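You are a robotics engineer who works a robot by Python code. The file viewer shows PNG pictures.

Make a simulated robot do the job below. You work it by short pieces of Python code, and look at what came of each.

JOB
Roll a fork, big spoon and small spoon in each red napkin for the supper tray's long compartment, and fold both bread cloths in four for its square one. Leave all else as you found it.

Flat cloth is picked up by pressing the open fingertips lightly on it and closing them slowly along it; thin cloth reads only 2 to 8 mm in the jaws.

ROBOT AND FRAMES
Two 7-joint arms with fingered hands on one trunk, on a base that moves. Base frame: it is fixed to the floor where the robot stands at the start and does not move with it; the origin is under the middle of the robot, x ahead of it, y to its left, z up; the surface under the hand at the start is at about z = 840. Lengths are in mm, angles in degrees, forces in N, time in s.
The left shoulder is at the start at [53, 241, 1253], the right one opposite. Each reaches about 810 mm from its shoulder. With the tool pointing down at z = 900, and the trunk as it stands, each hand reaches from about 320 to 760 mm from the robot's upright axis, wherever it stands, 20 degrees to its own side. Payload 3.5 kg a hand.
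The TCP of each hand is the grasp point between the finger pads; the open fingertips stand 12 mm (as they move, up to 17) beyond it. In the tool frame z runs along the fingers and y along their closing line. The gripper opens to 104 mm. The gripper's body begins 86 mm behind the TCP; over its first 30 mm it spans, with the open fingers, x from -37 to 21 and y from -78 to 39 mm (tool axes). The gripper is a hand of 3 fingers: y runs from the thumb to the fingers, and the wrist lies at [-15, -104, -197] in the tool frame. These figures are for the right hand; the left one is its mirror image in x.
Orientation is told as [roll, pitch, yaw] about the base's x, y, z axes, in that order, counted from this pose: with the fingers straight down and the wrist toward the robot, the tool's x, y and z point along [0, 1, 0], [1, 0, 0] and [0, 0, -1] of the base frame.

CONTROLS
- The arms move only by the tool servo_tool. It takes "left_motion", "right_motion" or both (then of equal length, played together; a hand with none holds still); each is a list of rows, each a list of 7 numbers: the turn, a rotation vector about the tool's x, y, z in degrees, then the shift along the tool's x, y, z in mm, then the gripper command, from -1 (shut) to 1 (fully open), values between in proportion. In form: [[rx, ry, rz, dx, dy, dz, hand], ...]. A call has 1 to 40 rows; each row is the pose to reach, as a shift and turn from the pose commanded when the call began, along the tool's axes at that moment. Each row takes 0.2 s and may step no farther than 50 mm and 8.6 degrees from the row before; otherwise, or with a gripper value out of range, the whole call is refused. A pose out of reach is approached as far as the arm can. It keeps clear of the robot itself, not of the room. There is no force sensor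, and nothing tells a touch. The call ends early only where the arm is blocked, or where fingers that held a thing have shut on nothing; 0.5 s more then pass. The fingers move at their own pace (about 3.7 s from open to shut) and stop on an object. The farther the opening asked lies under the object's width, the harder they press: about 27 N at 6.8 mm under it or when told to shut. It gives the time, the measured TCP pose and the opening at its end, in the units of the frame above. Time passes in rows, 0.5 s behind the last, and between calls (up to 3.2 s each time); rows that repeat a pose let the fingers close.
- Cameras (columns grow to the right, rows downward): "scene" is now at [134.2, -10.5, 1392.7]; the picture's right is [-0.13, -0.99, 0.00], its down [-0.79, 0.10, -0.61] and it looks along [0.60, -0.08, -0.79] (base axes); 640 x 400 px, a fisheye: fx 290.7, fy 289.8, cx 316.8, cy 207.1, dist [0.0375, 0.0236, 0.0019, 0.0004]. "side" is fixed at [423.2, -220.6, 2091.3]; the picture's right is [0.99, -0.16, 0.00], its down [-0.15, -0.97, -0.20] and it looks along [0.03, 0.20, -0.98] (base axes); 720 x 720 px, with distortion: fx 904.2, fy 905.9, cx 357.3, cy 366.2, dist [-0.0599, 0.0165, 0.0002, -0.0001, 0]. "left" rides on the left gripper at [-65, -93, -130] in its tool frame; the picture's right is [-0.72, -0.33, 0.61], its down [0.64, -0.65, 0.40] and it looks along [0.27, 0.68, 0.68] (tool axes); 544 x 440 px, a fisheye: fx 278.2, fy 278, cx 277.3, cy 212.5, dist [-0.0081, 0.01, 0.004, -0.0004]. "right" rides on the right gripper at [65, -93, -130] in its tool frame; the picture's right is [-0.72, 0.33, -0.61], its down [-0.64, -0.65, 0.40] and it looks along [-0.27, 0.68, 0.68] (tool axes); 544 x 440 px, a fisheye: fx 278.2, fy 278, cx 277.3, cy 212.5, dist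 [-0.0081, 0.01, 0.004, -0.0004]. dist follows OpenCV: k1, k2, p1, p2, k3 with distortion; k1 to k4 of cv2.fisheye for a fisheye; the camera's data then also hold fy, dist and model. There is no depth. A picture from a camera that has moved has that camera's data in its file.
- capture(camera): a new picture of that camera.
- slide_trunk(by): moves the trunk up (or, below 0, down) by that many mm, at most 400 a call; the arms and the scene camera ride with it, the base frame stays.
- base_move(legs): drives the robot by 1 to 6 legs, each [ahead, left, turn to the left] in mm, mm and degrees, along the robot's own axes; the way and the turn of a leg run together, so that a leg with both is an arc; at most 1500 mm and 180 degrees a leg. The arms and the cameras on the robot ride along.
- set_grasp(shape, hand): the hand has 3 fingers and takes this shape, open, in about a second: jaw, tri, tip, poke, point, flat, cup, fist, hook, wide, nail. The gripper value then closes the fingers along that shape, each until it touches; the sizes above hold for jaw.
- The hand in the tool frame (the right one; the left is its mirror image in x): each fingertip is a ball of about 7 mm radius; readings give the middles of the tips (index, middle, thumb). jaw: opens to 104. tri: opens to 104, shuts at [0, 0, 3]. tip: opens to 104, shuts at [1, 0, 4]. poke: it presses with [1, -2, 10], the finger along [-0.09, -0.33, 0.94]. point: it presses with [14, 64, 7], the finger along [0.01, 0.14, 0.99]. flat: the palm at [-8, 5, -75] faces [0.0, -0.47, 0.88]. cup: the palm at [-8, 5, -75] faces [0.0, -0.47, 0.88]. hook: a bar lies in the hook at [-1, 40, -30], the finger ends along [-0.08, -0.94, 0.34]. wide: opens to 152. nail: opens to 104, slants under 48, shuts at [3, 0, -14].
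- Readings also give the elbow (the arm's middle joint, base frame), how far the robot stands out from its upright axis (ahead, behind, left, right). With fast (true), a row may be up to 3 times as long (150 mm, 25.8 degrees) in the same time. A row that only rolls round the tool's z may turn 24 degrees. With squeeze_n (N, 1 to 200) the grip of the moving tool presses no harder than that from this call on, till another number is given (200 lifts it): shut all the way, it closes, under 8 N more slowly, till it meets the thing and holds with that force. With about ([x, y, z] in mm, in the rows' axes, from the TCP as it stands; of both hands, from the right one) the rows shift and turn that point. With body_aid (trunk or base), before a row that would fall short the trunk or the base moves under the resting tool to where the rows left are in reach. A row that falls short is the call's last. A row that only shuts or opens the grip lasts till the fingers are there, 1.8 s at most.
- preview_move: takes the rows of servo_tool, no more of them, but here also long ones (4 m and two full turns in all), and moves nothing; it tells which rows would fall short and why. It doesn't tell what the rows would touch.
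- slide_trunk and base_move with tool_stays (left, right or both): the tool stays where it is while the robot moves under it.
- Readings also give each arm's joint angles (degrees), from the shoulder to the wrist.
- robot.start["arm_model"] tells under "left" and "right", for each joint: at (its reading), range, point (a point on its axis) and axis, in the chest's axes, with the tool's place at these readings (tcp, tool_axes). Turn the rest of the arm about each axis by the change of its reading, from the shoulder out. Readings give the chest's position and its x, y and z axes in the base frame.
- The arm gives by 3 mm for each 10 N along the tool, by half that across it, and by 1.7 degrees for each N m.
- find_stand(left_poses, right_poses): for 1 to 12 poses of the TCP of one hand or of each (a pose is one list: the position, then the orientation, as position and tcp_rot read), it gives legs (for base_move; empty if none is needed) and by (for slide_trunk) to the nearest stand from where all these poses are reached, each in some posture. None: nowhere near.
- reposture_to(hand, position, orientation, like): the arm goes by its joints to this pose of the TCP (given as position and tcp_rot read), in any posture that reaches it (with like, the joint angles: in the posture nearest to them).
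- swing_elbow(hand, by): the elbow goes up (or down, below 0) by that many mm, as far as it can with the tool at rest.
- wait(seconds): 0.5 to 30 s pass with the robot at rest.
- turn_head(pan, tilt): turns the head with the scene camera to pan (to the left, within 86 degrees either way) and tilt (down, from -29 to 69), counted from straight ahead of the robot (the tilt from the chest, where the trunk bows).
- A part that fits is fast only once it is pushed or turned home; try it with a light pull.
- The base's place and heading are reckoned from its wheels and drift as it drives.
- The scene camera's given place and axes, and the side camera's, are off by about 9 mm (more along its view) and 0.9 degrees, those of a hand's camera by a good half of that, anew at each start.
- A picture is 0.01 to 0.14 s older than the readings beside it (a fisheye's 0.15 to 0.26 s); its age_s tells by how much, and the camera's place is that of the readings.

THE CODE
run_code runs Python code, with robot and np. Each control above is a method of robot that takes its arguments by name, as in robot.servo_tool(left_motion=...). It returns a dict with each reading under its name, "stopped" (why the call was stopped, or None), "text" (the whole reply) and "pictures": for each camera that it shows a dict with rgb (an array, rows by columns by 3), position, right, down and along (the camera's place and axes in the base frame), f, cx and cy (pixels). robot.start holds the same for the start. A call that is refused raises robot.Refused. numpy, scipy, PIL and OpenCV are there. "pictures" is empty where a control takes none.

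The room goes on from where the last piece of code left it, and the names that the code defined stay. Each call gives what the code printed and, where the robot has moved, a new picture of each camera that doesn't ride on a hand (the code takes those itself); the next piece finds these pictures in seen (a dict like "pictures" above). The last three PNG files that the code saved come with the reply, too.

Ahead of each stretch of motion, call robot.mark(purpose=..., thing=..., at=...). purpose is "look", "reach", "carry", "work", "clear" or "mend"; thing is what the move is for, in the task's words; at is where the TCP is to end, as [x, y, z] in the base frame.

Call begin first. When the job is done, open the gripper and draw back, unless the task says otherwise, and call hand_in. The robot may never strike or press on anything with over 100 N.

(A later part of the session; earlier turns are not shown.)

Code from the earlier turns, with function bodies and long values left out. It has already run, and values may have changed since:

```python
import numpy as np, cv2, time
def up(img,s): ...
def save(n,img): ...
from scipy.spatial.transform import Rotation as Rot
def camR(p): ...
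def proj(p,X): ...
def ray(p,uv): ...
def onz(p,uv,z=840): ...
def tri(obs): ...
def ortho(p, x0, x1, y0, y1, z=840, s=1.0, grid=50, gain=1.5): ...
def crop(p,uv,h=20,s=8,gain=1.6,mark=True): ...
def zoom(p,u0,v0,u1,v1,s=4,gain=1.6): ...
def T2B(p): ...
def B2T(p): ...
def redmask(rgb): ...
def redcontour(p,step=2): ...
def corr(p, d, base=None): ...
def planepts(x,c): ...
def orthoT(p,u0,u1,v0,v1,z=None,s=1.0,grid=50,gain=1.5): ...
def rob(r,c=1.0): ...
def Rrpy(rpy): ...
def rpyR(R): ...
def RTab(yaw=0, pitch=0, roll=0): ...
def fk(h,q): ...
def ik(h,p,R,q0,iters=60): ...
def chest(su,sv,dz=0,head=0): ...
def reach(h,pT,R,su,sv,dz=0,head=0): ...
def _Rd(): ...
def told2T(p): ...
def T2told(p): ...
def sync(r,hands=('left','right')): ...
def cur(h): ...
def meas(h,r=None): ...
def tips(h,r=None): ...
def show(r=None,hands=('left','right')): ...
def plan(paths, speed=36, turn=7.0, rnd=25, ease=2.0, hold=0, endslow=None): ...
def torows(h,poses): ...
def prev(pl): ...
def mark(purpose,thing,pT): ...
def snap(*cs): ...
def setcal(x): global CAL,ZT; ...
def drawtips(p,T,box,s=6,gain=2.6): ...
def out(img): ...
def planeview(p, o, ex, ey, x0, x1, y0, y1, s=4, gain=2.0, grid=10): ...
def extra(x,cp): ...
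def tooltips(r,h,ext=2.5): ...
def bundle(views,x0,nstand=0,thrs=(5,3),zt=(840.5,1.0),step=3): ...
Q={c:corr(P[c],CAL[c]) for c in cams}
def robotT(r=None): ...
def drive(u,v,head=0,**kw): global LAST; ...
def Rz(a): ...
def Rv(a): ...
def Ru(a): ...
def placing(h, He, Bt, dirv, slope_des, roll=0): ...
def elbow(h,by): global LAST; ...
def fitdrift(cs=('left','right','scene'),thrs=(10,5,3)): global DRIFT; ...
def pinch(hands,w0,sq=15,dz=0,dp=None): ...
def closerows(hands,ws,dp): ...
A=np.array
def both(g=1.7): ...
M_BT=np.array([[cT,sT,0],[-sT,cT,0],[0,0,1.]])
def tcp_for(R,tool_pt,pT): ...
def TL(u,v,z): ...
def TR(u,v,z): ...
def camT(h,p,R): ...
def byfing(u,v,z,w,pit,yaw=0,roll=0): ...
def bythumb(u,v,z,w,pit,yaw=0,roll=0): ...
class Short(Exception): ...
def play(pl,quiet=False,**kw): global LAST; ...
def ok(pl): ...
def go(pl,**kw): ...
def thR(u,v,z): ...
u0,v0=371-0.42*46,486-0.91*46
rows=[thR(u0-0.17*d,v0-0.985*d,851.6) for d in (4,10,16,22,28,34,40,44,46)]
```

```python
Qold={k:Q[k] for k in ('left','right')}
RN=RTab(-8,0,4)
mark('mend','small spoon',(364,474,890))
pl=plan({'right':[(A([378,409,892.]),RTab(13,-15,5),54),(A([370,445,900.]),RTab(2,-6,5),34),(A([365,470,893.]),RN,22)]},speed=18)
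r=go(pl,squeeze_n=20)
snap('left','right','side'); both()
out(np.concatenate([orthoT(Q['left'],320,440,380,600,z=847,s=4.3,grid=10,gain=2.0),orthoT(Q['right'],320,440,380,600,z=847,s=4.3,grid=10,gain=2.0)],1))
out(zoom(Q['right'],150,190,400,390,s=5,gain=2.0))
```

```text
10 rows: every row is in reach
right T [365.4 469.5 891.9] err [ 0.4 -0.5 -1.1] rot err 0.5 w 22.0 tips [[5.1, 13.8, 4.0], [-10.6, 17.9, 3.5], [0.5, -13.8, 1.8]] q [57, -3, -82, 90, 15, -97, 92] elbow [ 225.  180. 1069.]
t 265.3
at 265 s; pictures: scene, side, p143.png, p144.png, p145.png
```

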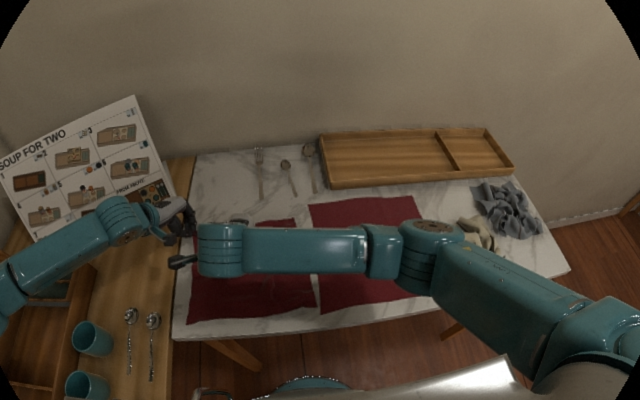

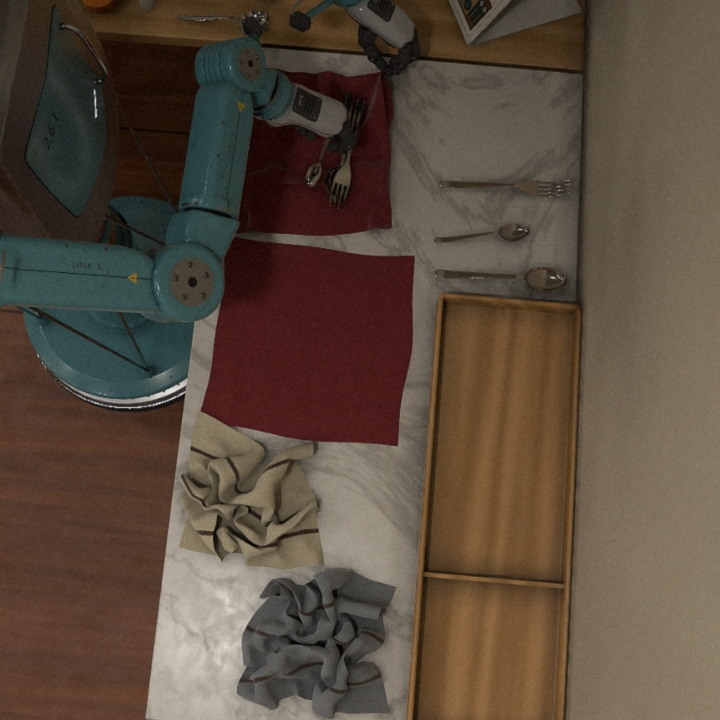

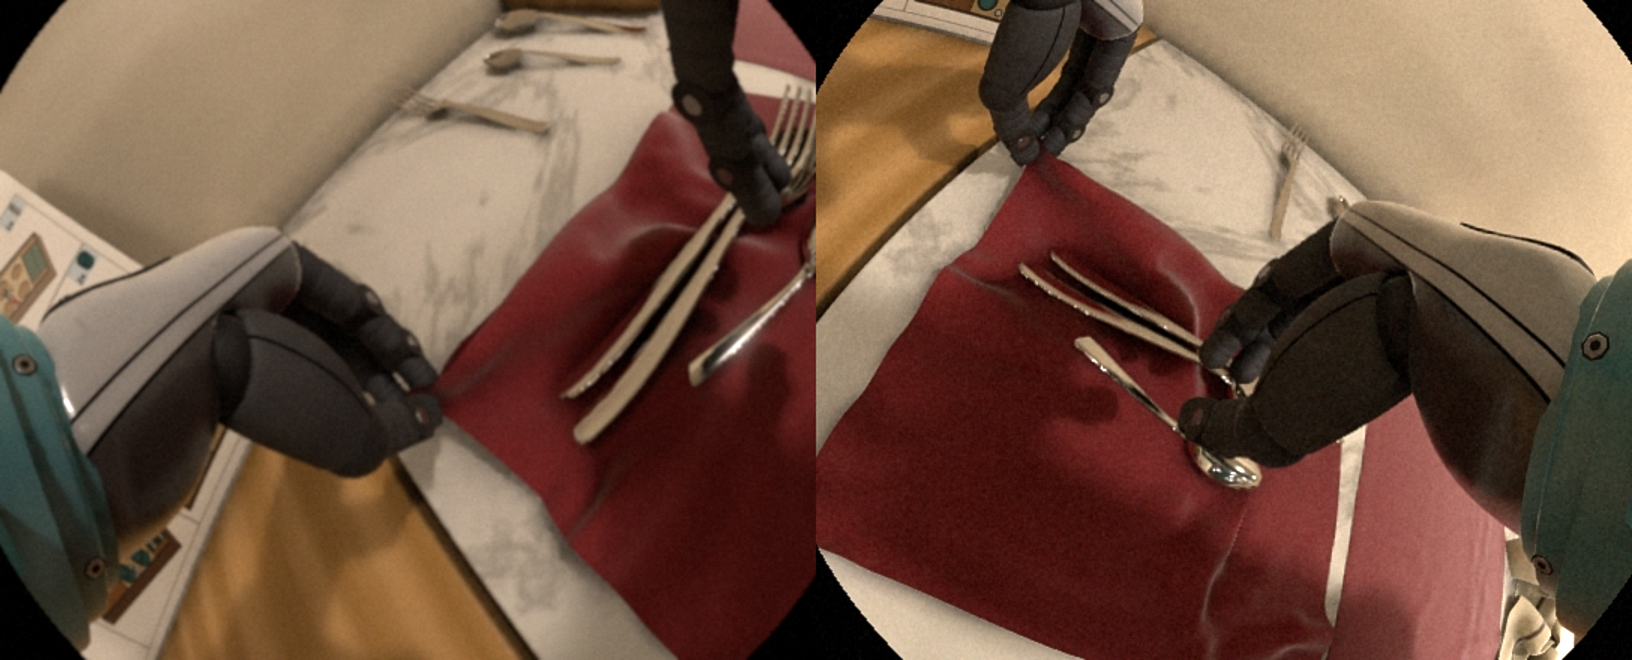

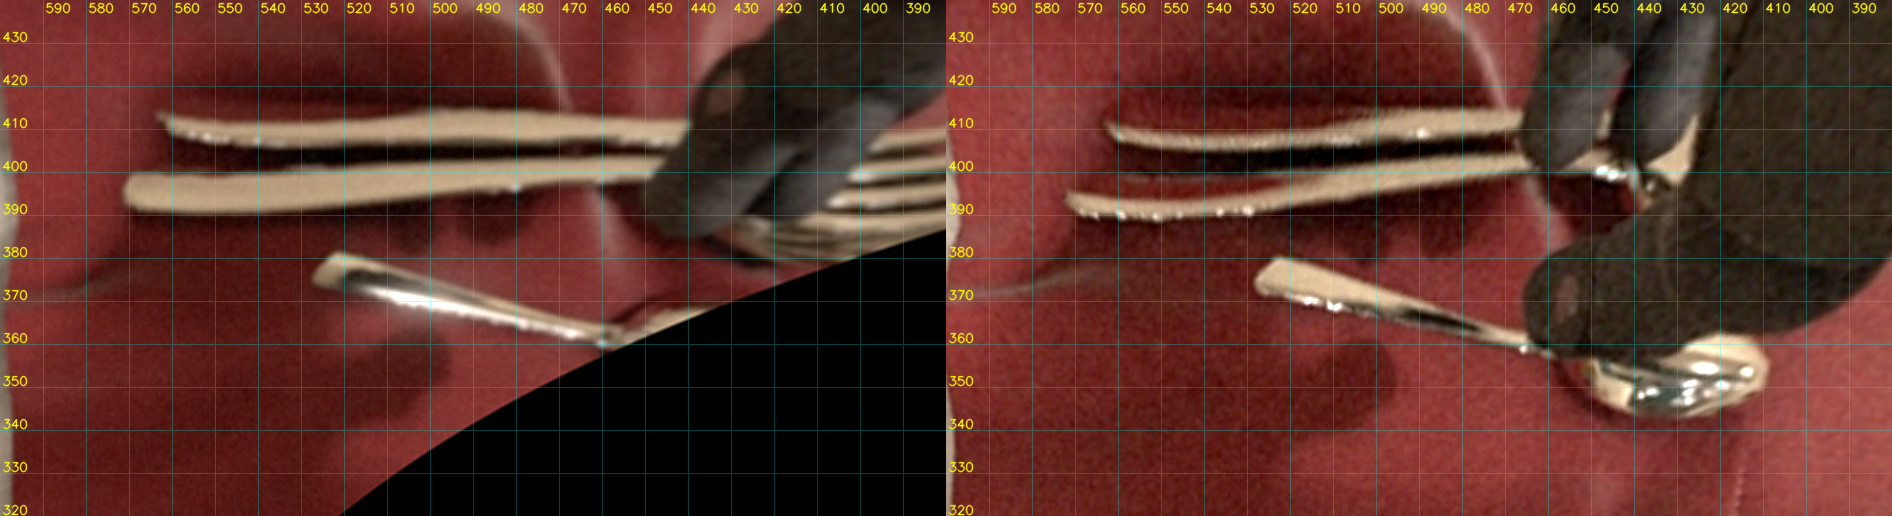

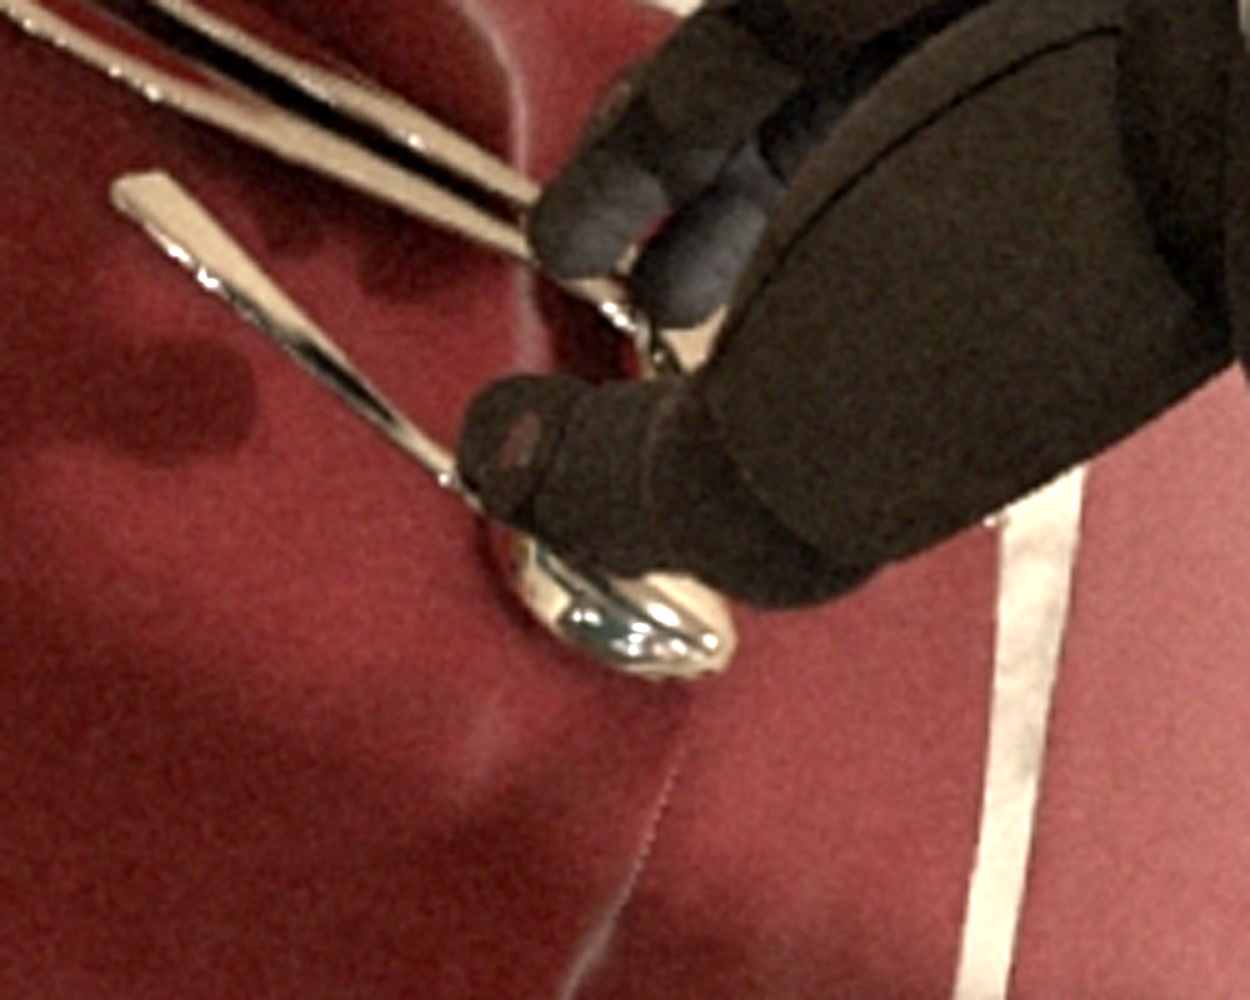

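```python
def fR(u,v,z,yaw=-8):
    R=RTab(yaw,16,0); return (tcp_for(R,(-2.3,7+25,4),(u,v,z)),R,50)
mark('mend','small spoon',fR(357,432,856)[0])
pl=plan({'right':[(A([345,448,893.]),RTab(-8,9,2),38),fR(357,432,876),fR(357,432,864)]},speed=16)
pl['right']+=[fR(357,432,z) for z in (860,857.5,856.3)]
r=go(pl,squeeze_n=20); print(tips('right'))
snap('left','right'); both()
```

```text
11 rows: every row is in reach
right T [329.1 439.  870.7] err [1.2 0.3 1.9] rot err 0.3 w 48.4 tips [[5.7, 29.8, 3.9], [-10.3, 32.1, 4.1], [-1.3, -33.0, 2.6]] q [56, 0, -79, 90, 28, -100, 86] elbow [ 224.  167. 1065.]
t 268.0
[[357.21958351 440.47843103 858.63655162]
 [357.21983461 424.31314273 858.52055964]
 [296.83022816 442.36724545 877.18616459]]
at 268 s; pictures: scene, side, p146.png
```

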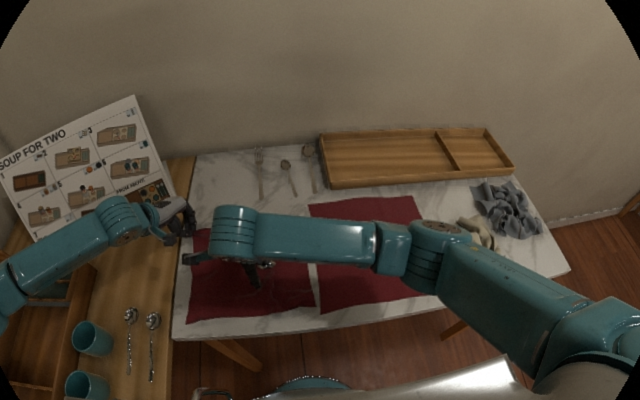

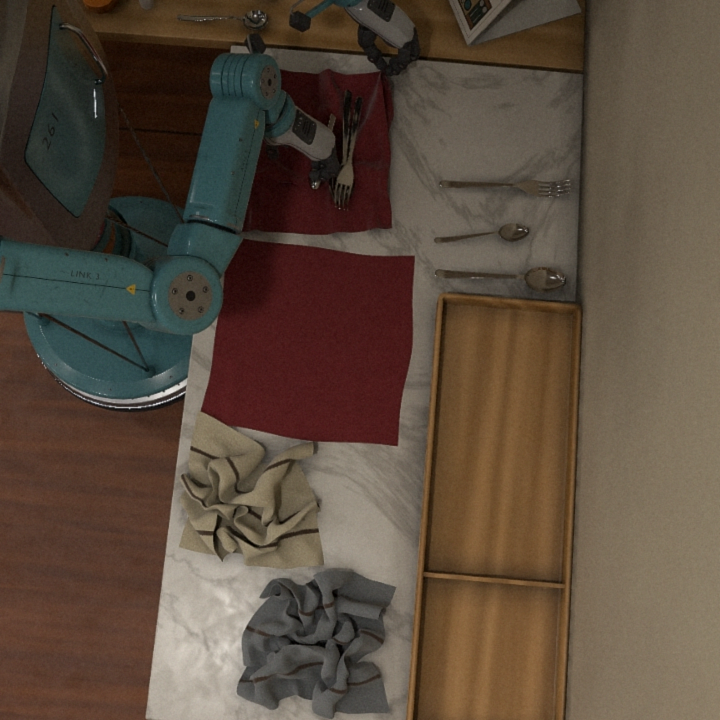

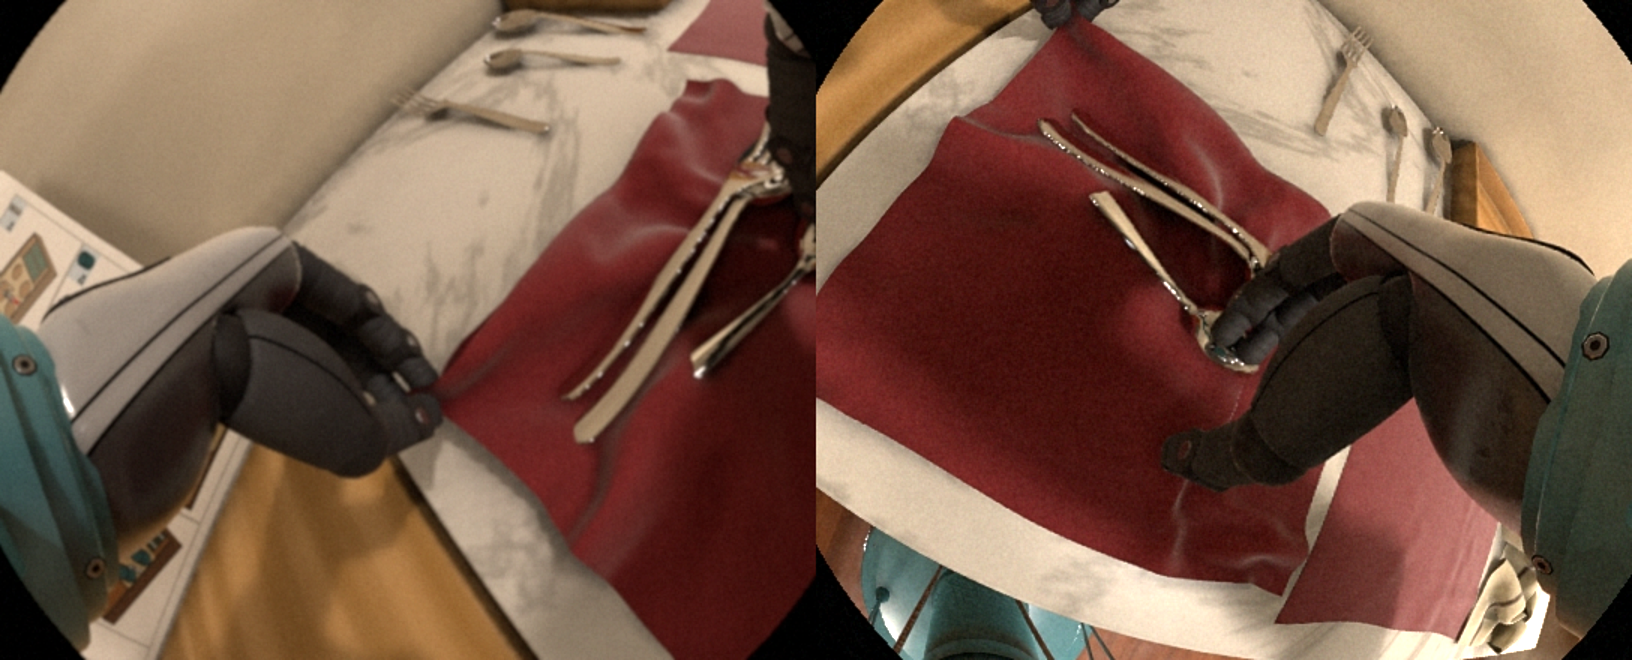

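```python
out(np.concatenate([orthoT(Q['left'],320,440,380,600,z=852,s=4.3,grid=10,gain=2.0),orthoT(Q['right'],320,440,380,600,z=852,s=4.3,grid=10,gain=2.0)],1))
out(np.concatenate([zoom(Q['left'],400,160,544,304,s=6,gain=2.2),zoom(Q['right'],160,110,304,254,s=6,gain=2.0)],1))
```

```text
at 268 s; pictures: p147.png, p148.png
```

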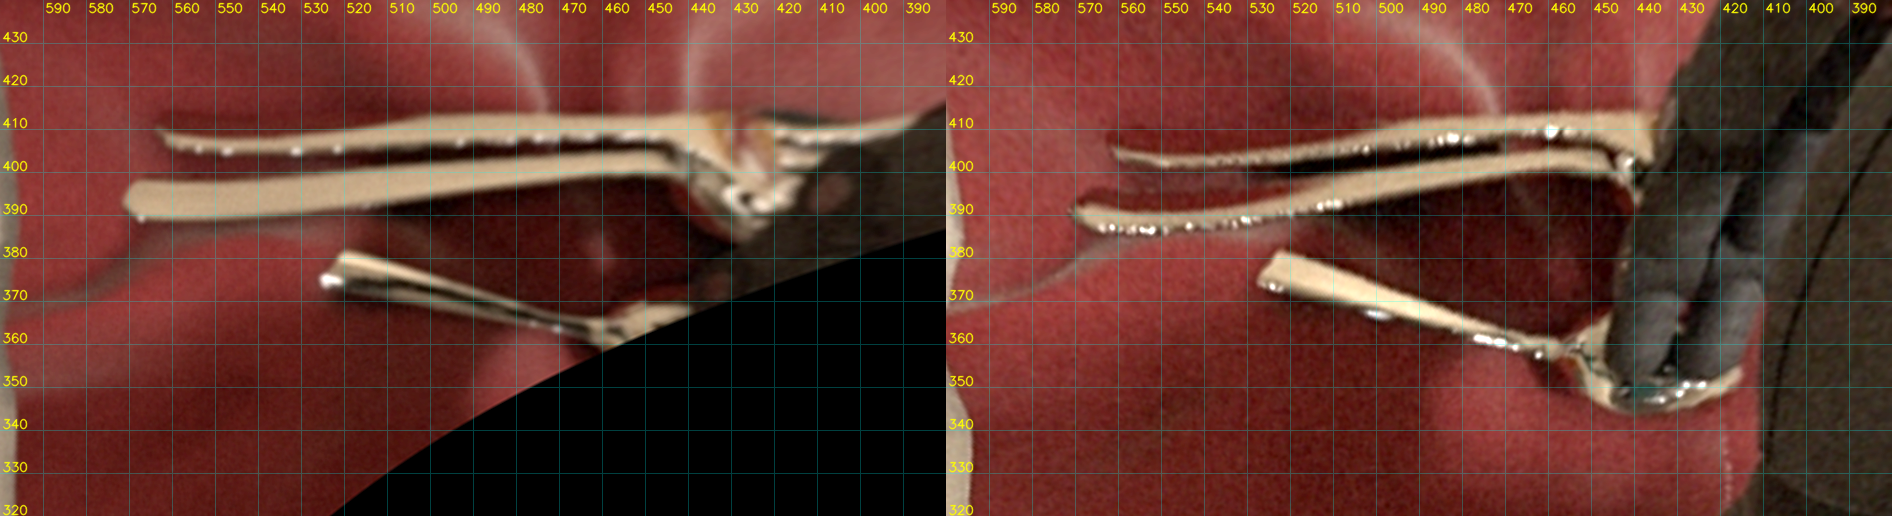

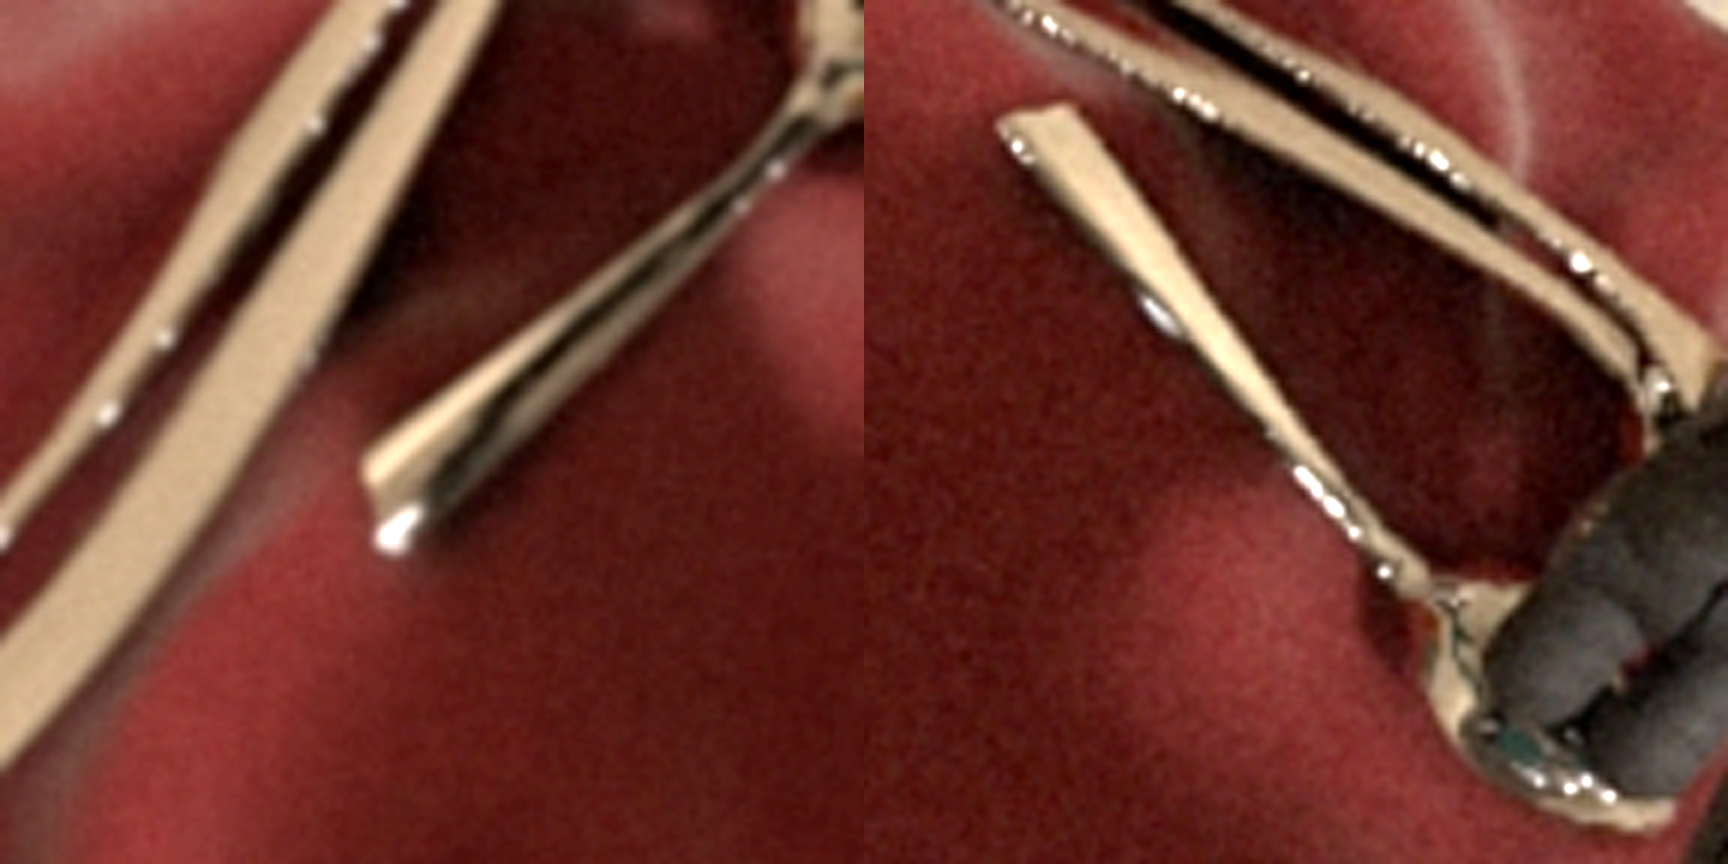

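```python
rows=[fR(357-0.18*d,432-0.98*d,857.8) for d in (0,3,8,13,18,23,27,30)]
r=play({'right':rows},squeeze_n=20); print(tips('right'))
snap('left','right')
out(np.concatenate([orthoT(Q['left'],320,440,380,600,z=852,s=4.3,grid=10,gain=2.0),orthoT(Q['right'],320,440,380,600,z=852,s=4.3,grid=10,gain=2.0)],1)); both()
```

```text
right T [323.1 409.1 870.2] err [ 0.5 -0.2 -0.1] rot err 0.4 w 49.9 tips [[4.7, 32.6, 3.5], [-10.3, 32.1, 4.1], [-1.3, -33.0, 2.6]] q [55, 6, -79, 96, 29, -101, 87] elbow [ 223.  137. 1063.]
t 271.3
[[353.72098356 409.16701145 857.69364184]
 [351.08620038 394.38153713 857.93378055]
 [290.75741884 412.42858752 876.8017982 ]]
at 271 s; pictures: scene, side, p149.png, p150.png
```

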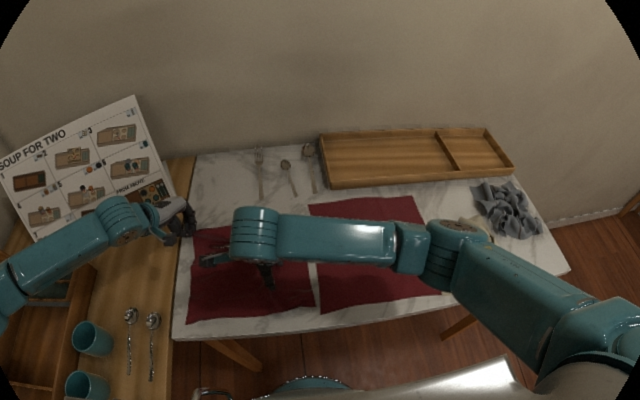

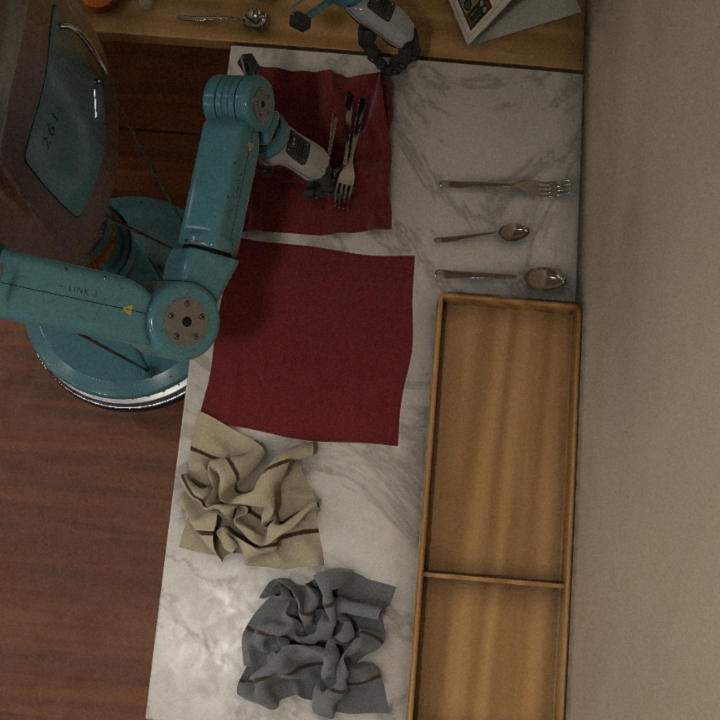

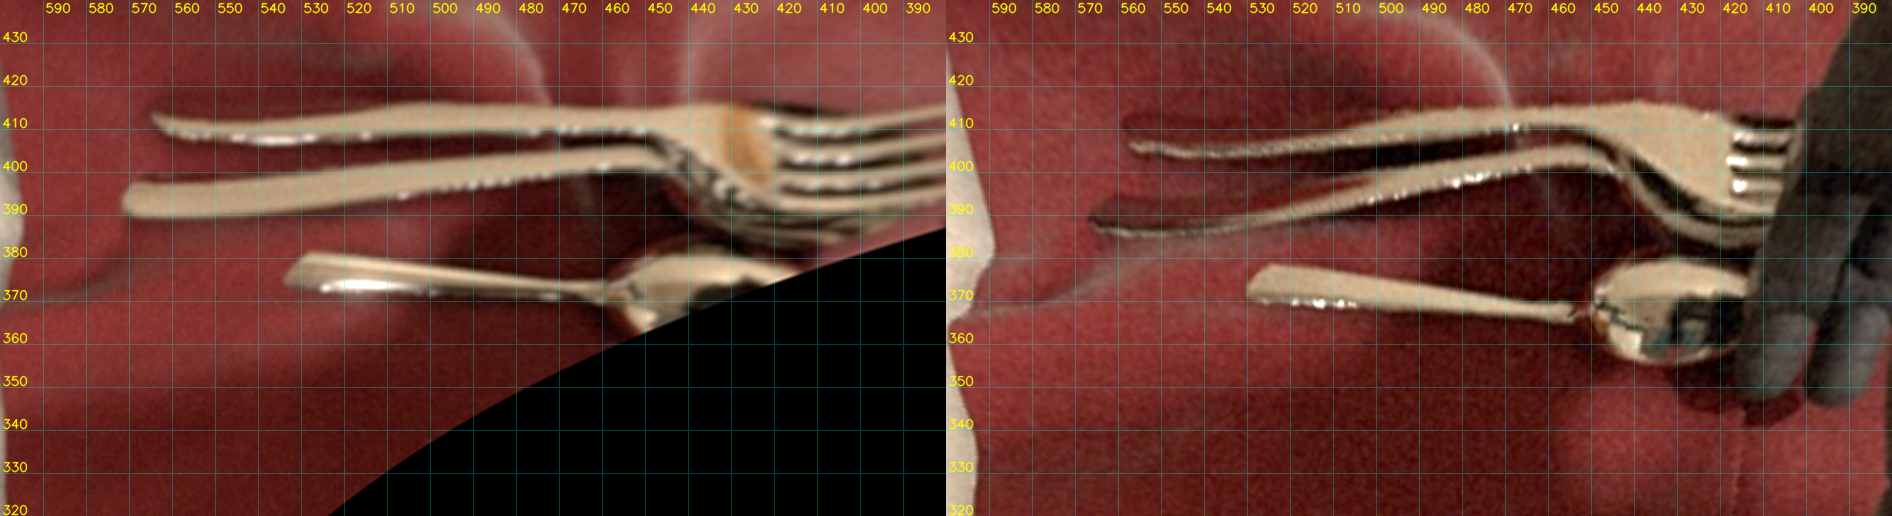

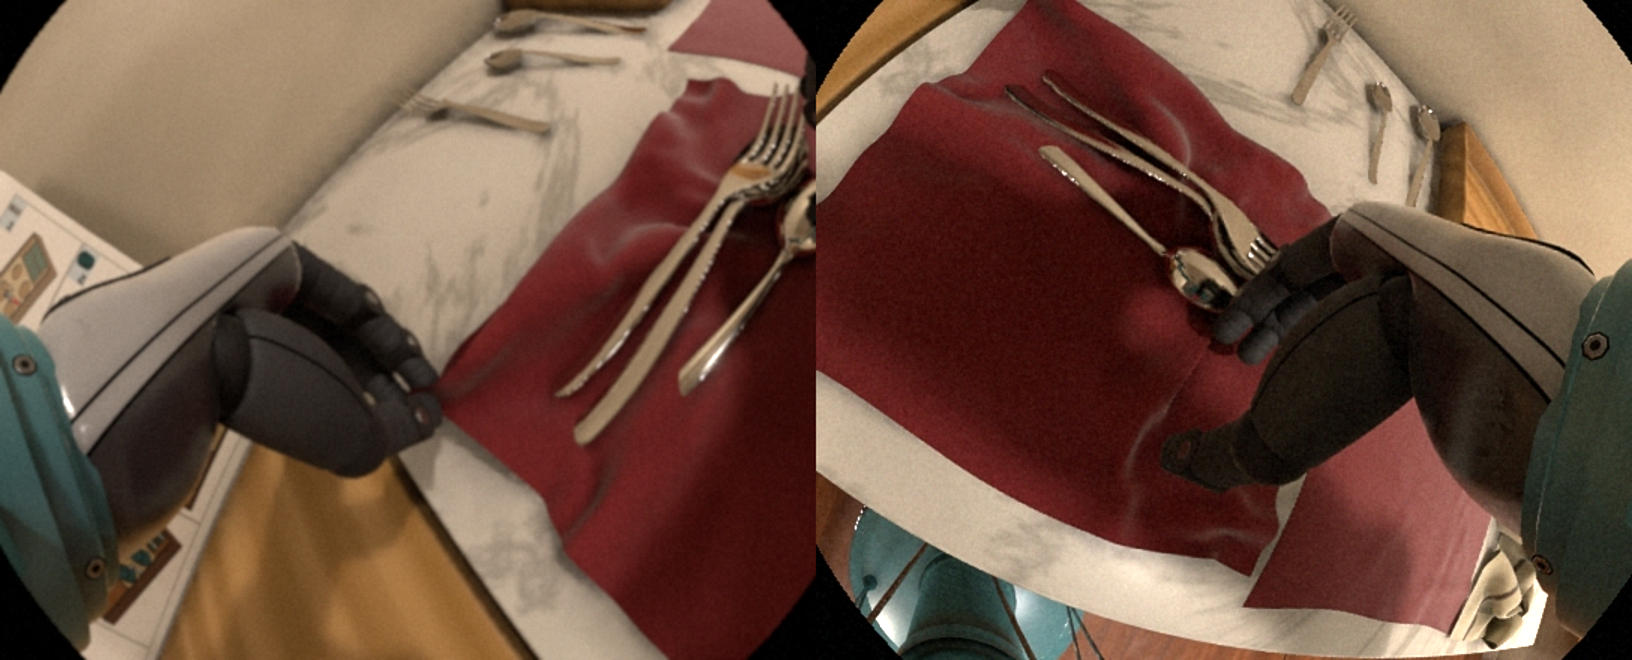

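```python
def nR(u,v,z,yaw):
    R=RTab(yaw,15,0); return (tcp_for(R,(-2.5,7+24,4),(u,v,z)),R,48)
mark('mend','small spoon',nR(324,429,851,60)[0])
pl=plan({'right':[fR(352,404,885),nR(362,440,892,40),nR(371,463,878,72),nR(371,463,864,72)]},speed=20,turn=8)
pl['right']+=[nR(371,463,z,72) for z in (858,854,852)]
r=go(pl,squeeze_n=20); print(tips('right'))
snap('left','right'); both()
```

```text
18 rows: every row is in reach
right T [361.1 434.5 859.3] err [0.7 0.2 0.3] rot err 0.5 w 47.4 tips [[6.1, 30.9, 3.8], [-11.1, 31.5, 4.3], [-0.1, -32.2, 3.3]] q [59, 12, -74, 76, 75, -60, -13] elbow [ 235.  103. 1081.]
t 275.1
[[363.96993902 465.74845704 854.48109453]
 [379.7908995  460.88040608 849.74302642]
 [350.58369122 403.92514967 858.8385062 ]]
at 275 s; pictures: scene, side, p151.png
```

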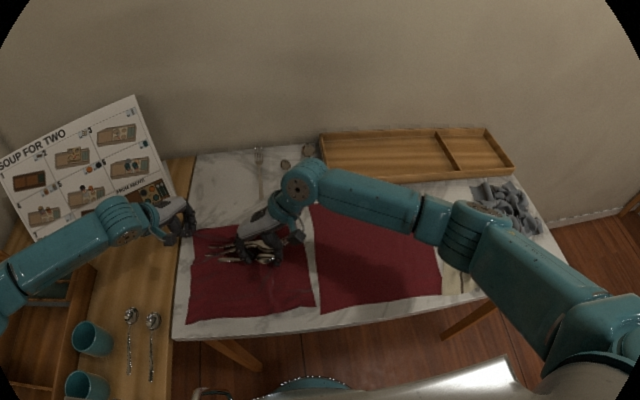

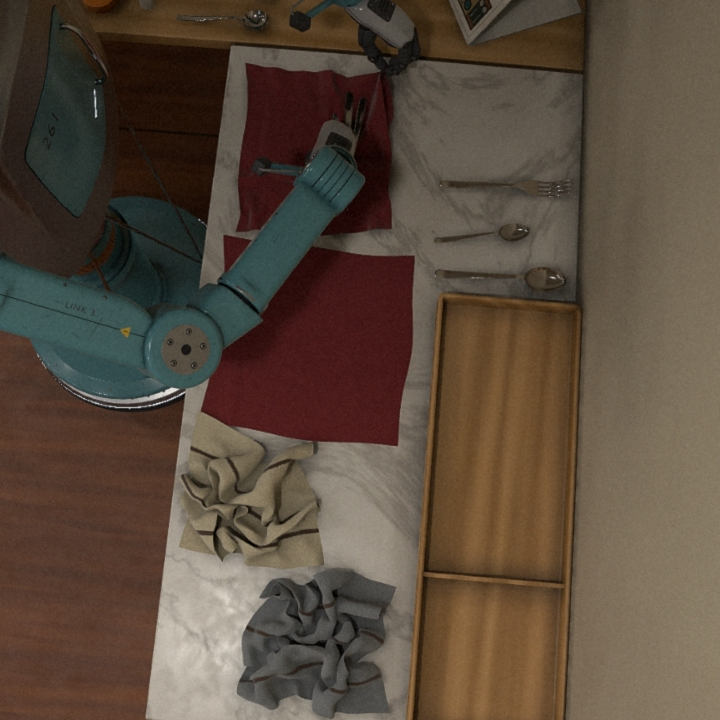

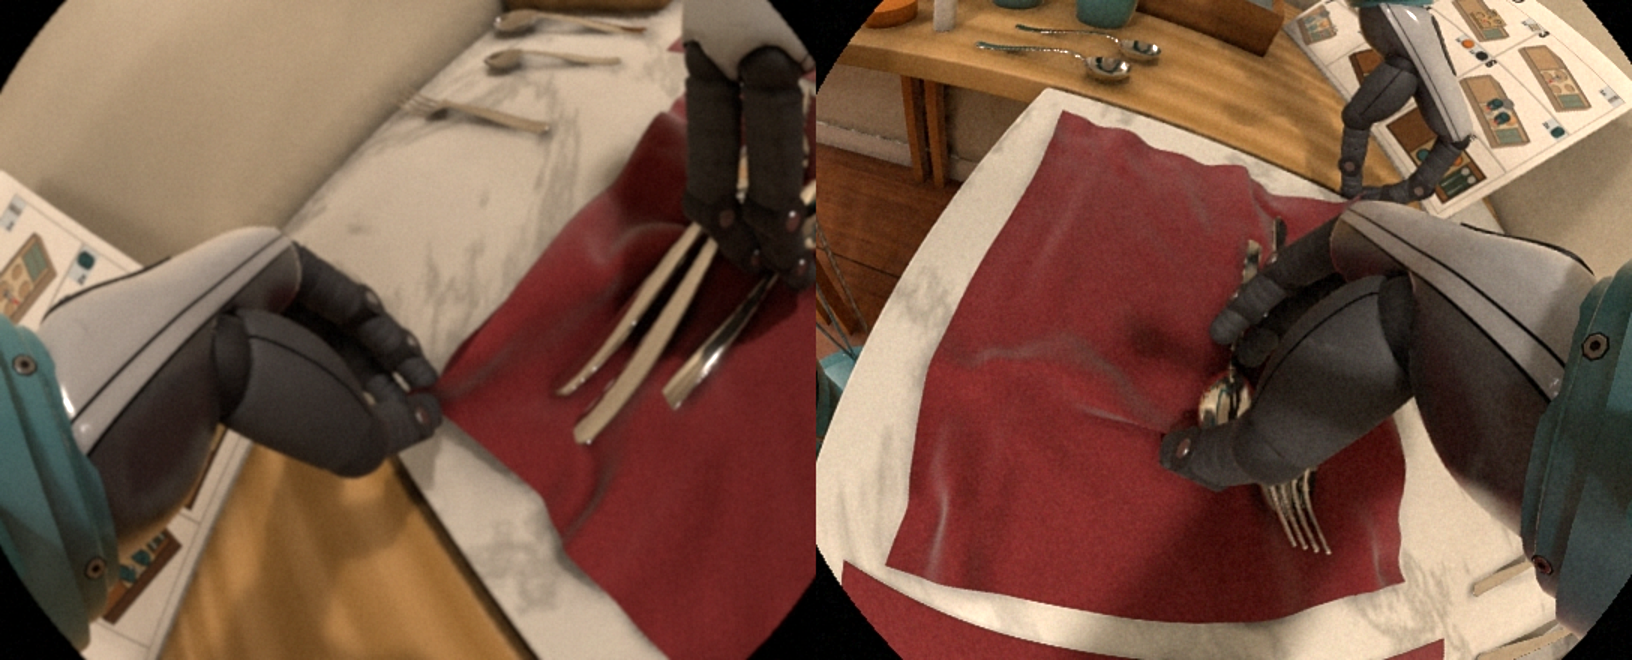

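```python
def RH(yaw,pit=0,roll=0):
    return RTab(yaw,0,0)@Rot.from_rotvec([np.radians(pit),0,0]).as_matrix()@Rot.from_rotvec([0,np.radians(roll),0]).as_matrix()
print(np.round(M_BT@RH(0,15,0)-M_BT@RTab(0,15,0),3).max())
def nR(u,v,z,yaw):
    R=RH(yaw,14); return (tcp_for(R,(-2.5,7+24,4),(u,v,z)),R,48)
pl=plan({'right':[nR(371,463,852,76)]},speed=8,turn=6)
r=go(pl,squeeze_n=20); print(tips('right'))
snap('left','right')
out(np.concatenate([orthoT(Q['left'],320,440,380,600,z=848,s=4.3,grid=10,gain=2.0),orthoT(Q['right'],320,440,380,600,z=848,s=4.3,grid=10,gain=2.0)],1)); both()
```

```text
0.0
5 rows: every row is in reach
right T [362.  435.2 862.9] err [ 0.5 -0.2 -0.5] rot err 0.4 w 47.7 tips [[6.1, 30.9, 3.8], [-10.4, 32.2, 3.5], [-0.1, -32.2, 3.3]] q [66, 8, -83, 80, 63, -65, -5] elbow [ 252.  126. 1105.]
t 276.3
[[363.08032734 464.79137267 851.61647096]
 [379.40991091 462.0781314  851.50235642]
 [354.35398049 404.07142902 867.65515276]]
at 276 s; pictures: scene, side, p152.png, p153.png
```

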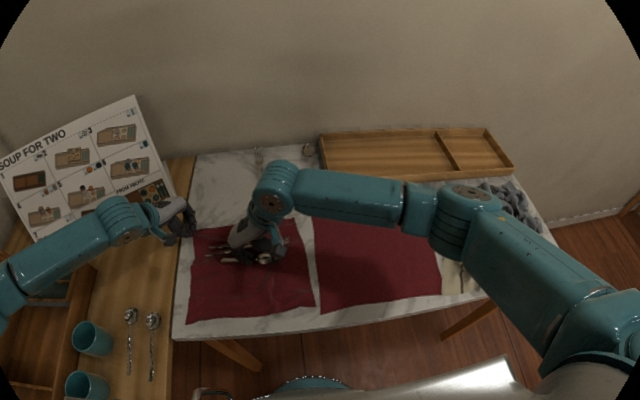

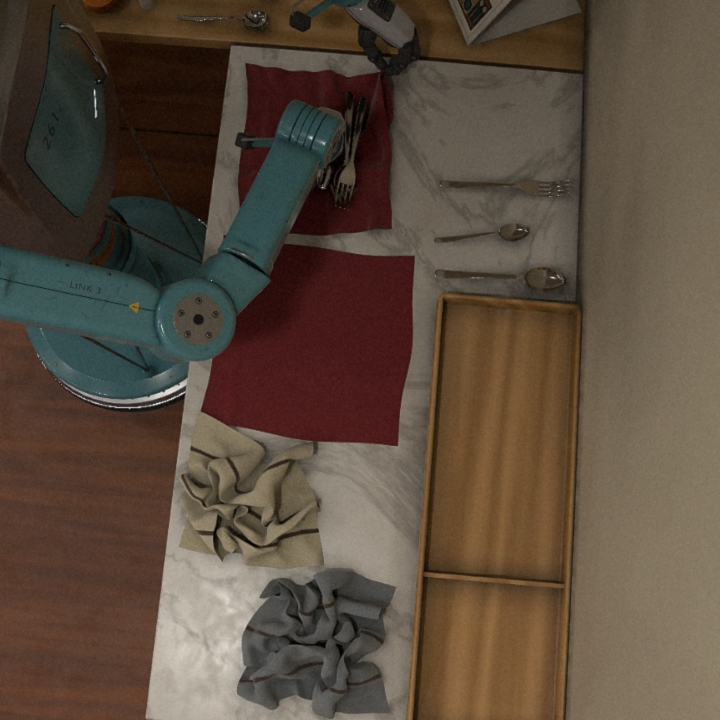

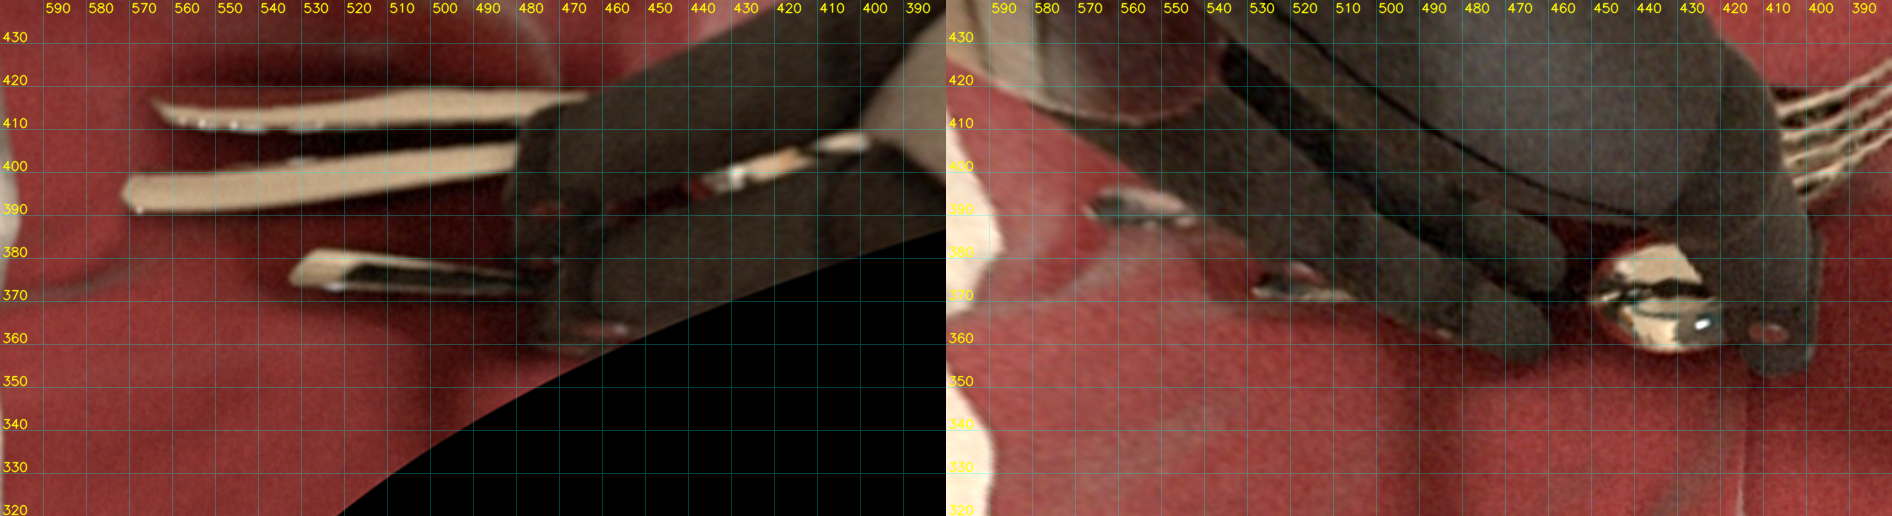

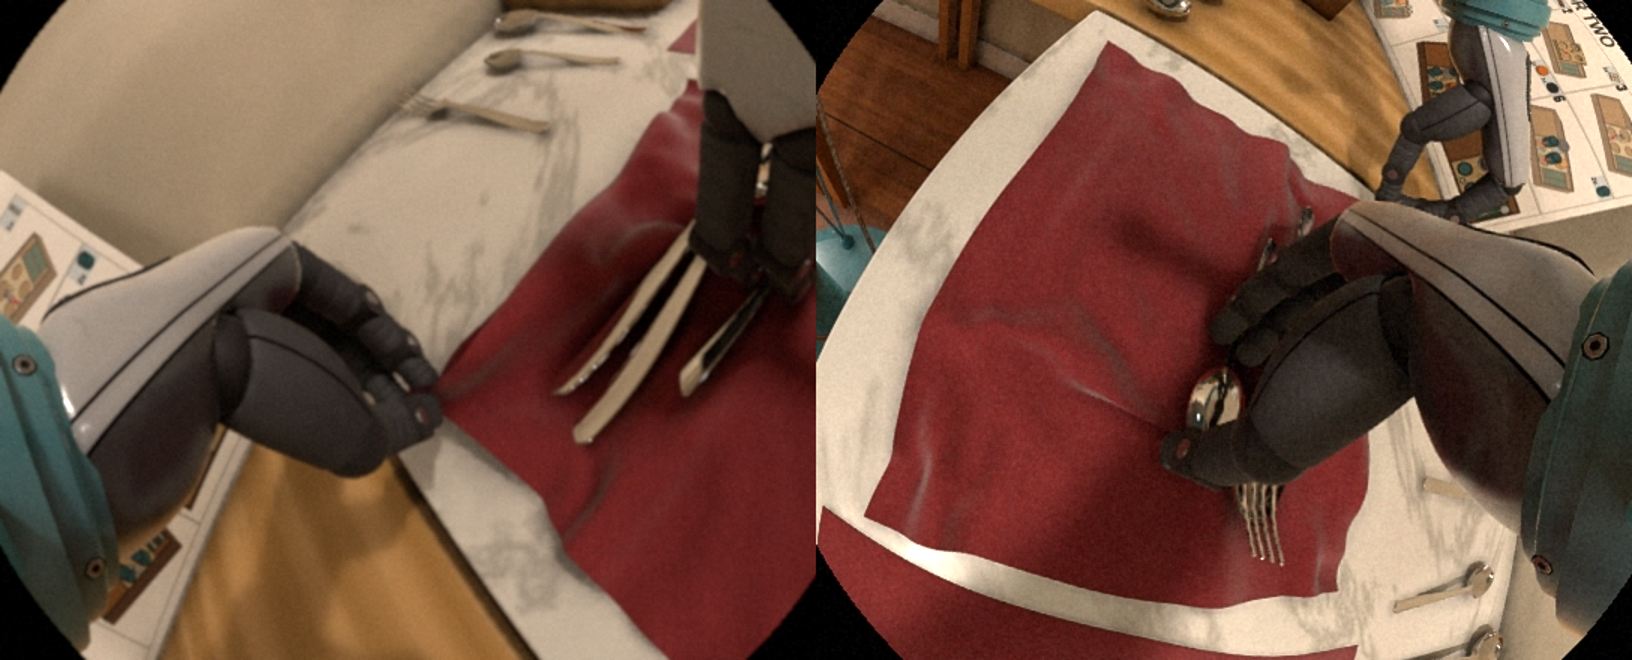

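```python
pts=[(370,459,76),(368,455,76),(364,451,75),(359,446,73),(353,441,71),(347,436,70),(342,431,69),(338,425,68),(335,419,68)]
r=go({'right':[nR(u,v,851.5,y) for u,v,y in pts]},squeeze_n=20); print(tips('right'))
snap('left','right','side')
out(np.concatenate([orthoT(Q['left'],300,440,360,600,z=848,s=3.9,grid=10,gain=2.0),orthoT(Q['right'],300,440,360,600,z=848,s=3.9,grid=10,gain=2.0)],1)); both()
```

```text
9 rows: every row is in reach
right T [321.9 393.5 863.7] err [0.1 0.6 0.8] rot err 0.5 w 47.7 tips [[6.1, 30.9, 3.8], [-10.4, 32.2, 3.5], [-0.1, -32.2, 3.3]] q [62, 18, -83, 98, 54, -68, 12] elbow [ 237.   71. 1093.]
t 278.6
[[327.22023158 422.6580411  852.40612639]
 [342.98943137 417.62267553 852.31991943]
 [309.82023588 363.83658026 868.45529753]]
at 279 s; pictures: scene, side, p154.png, p155.png
```

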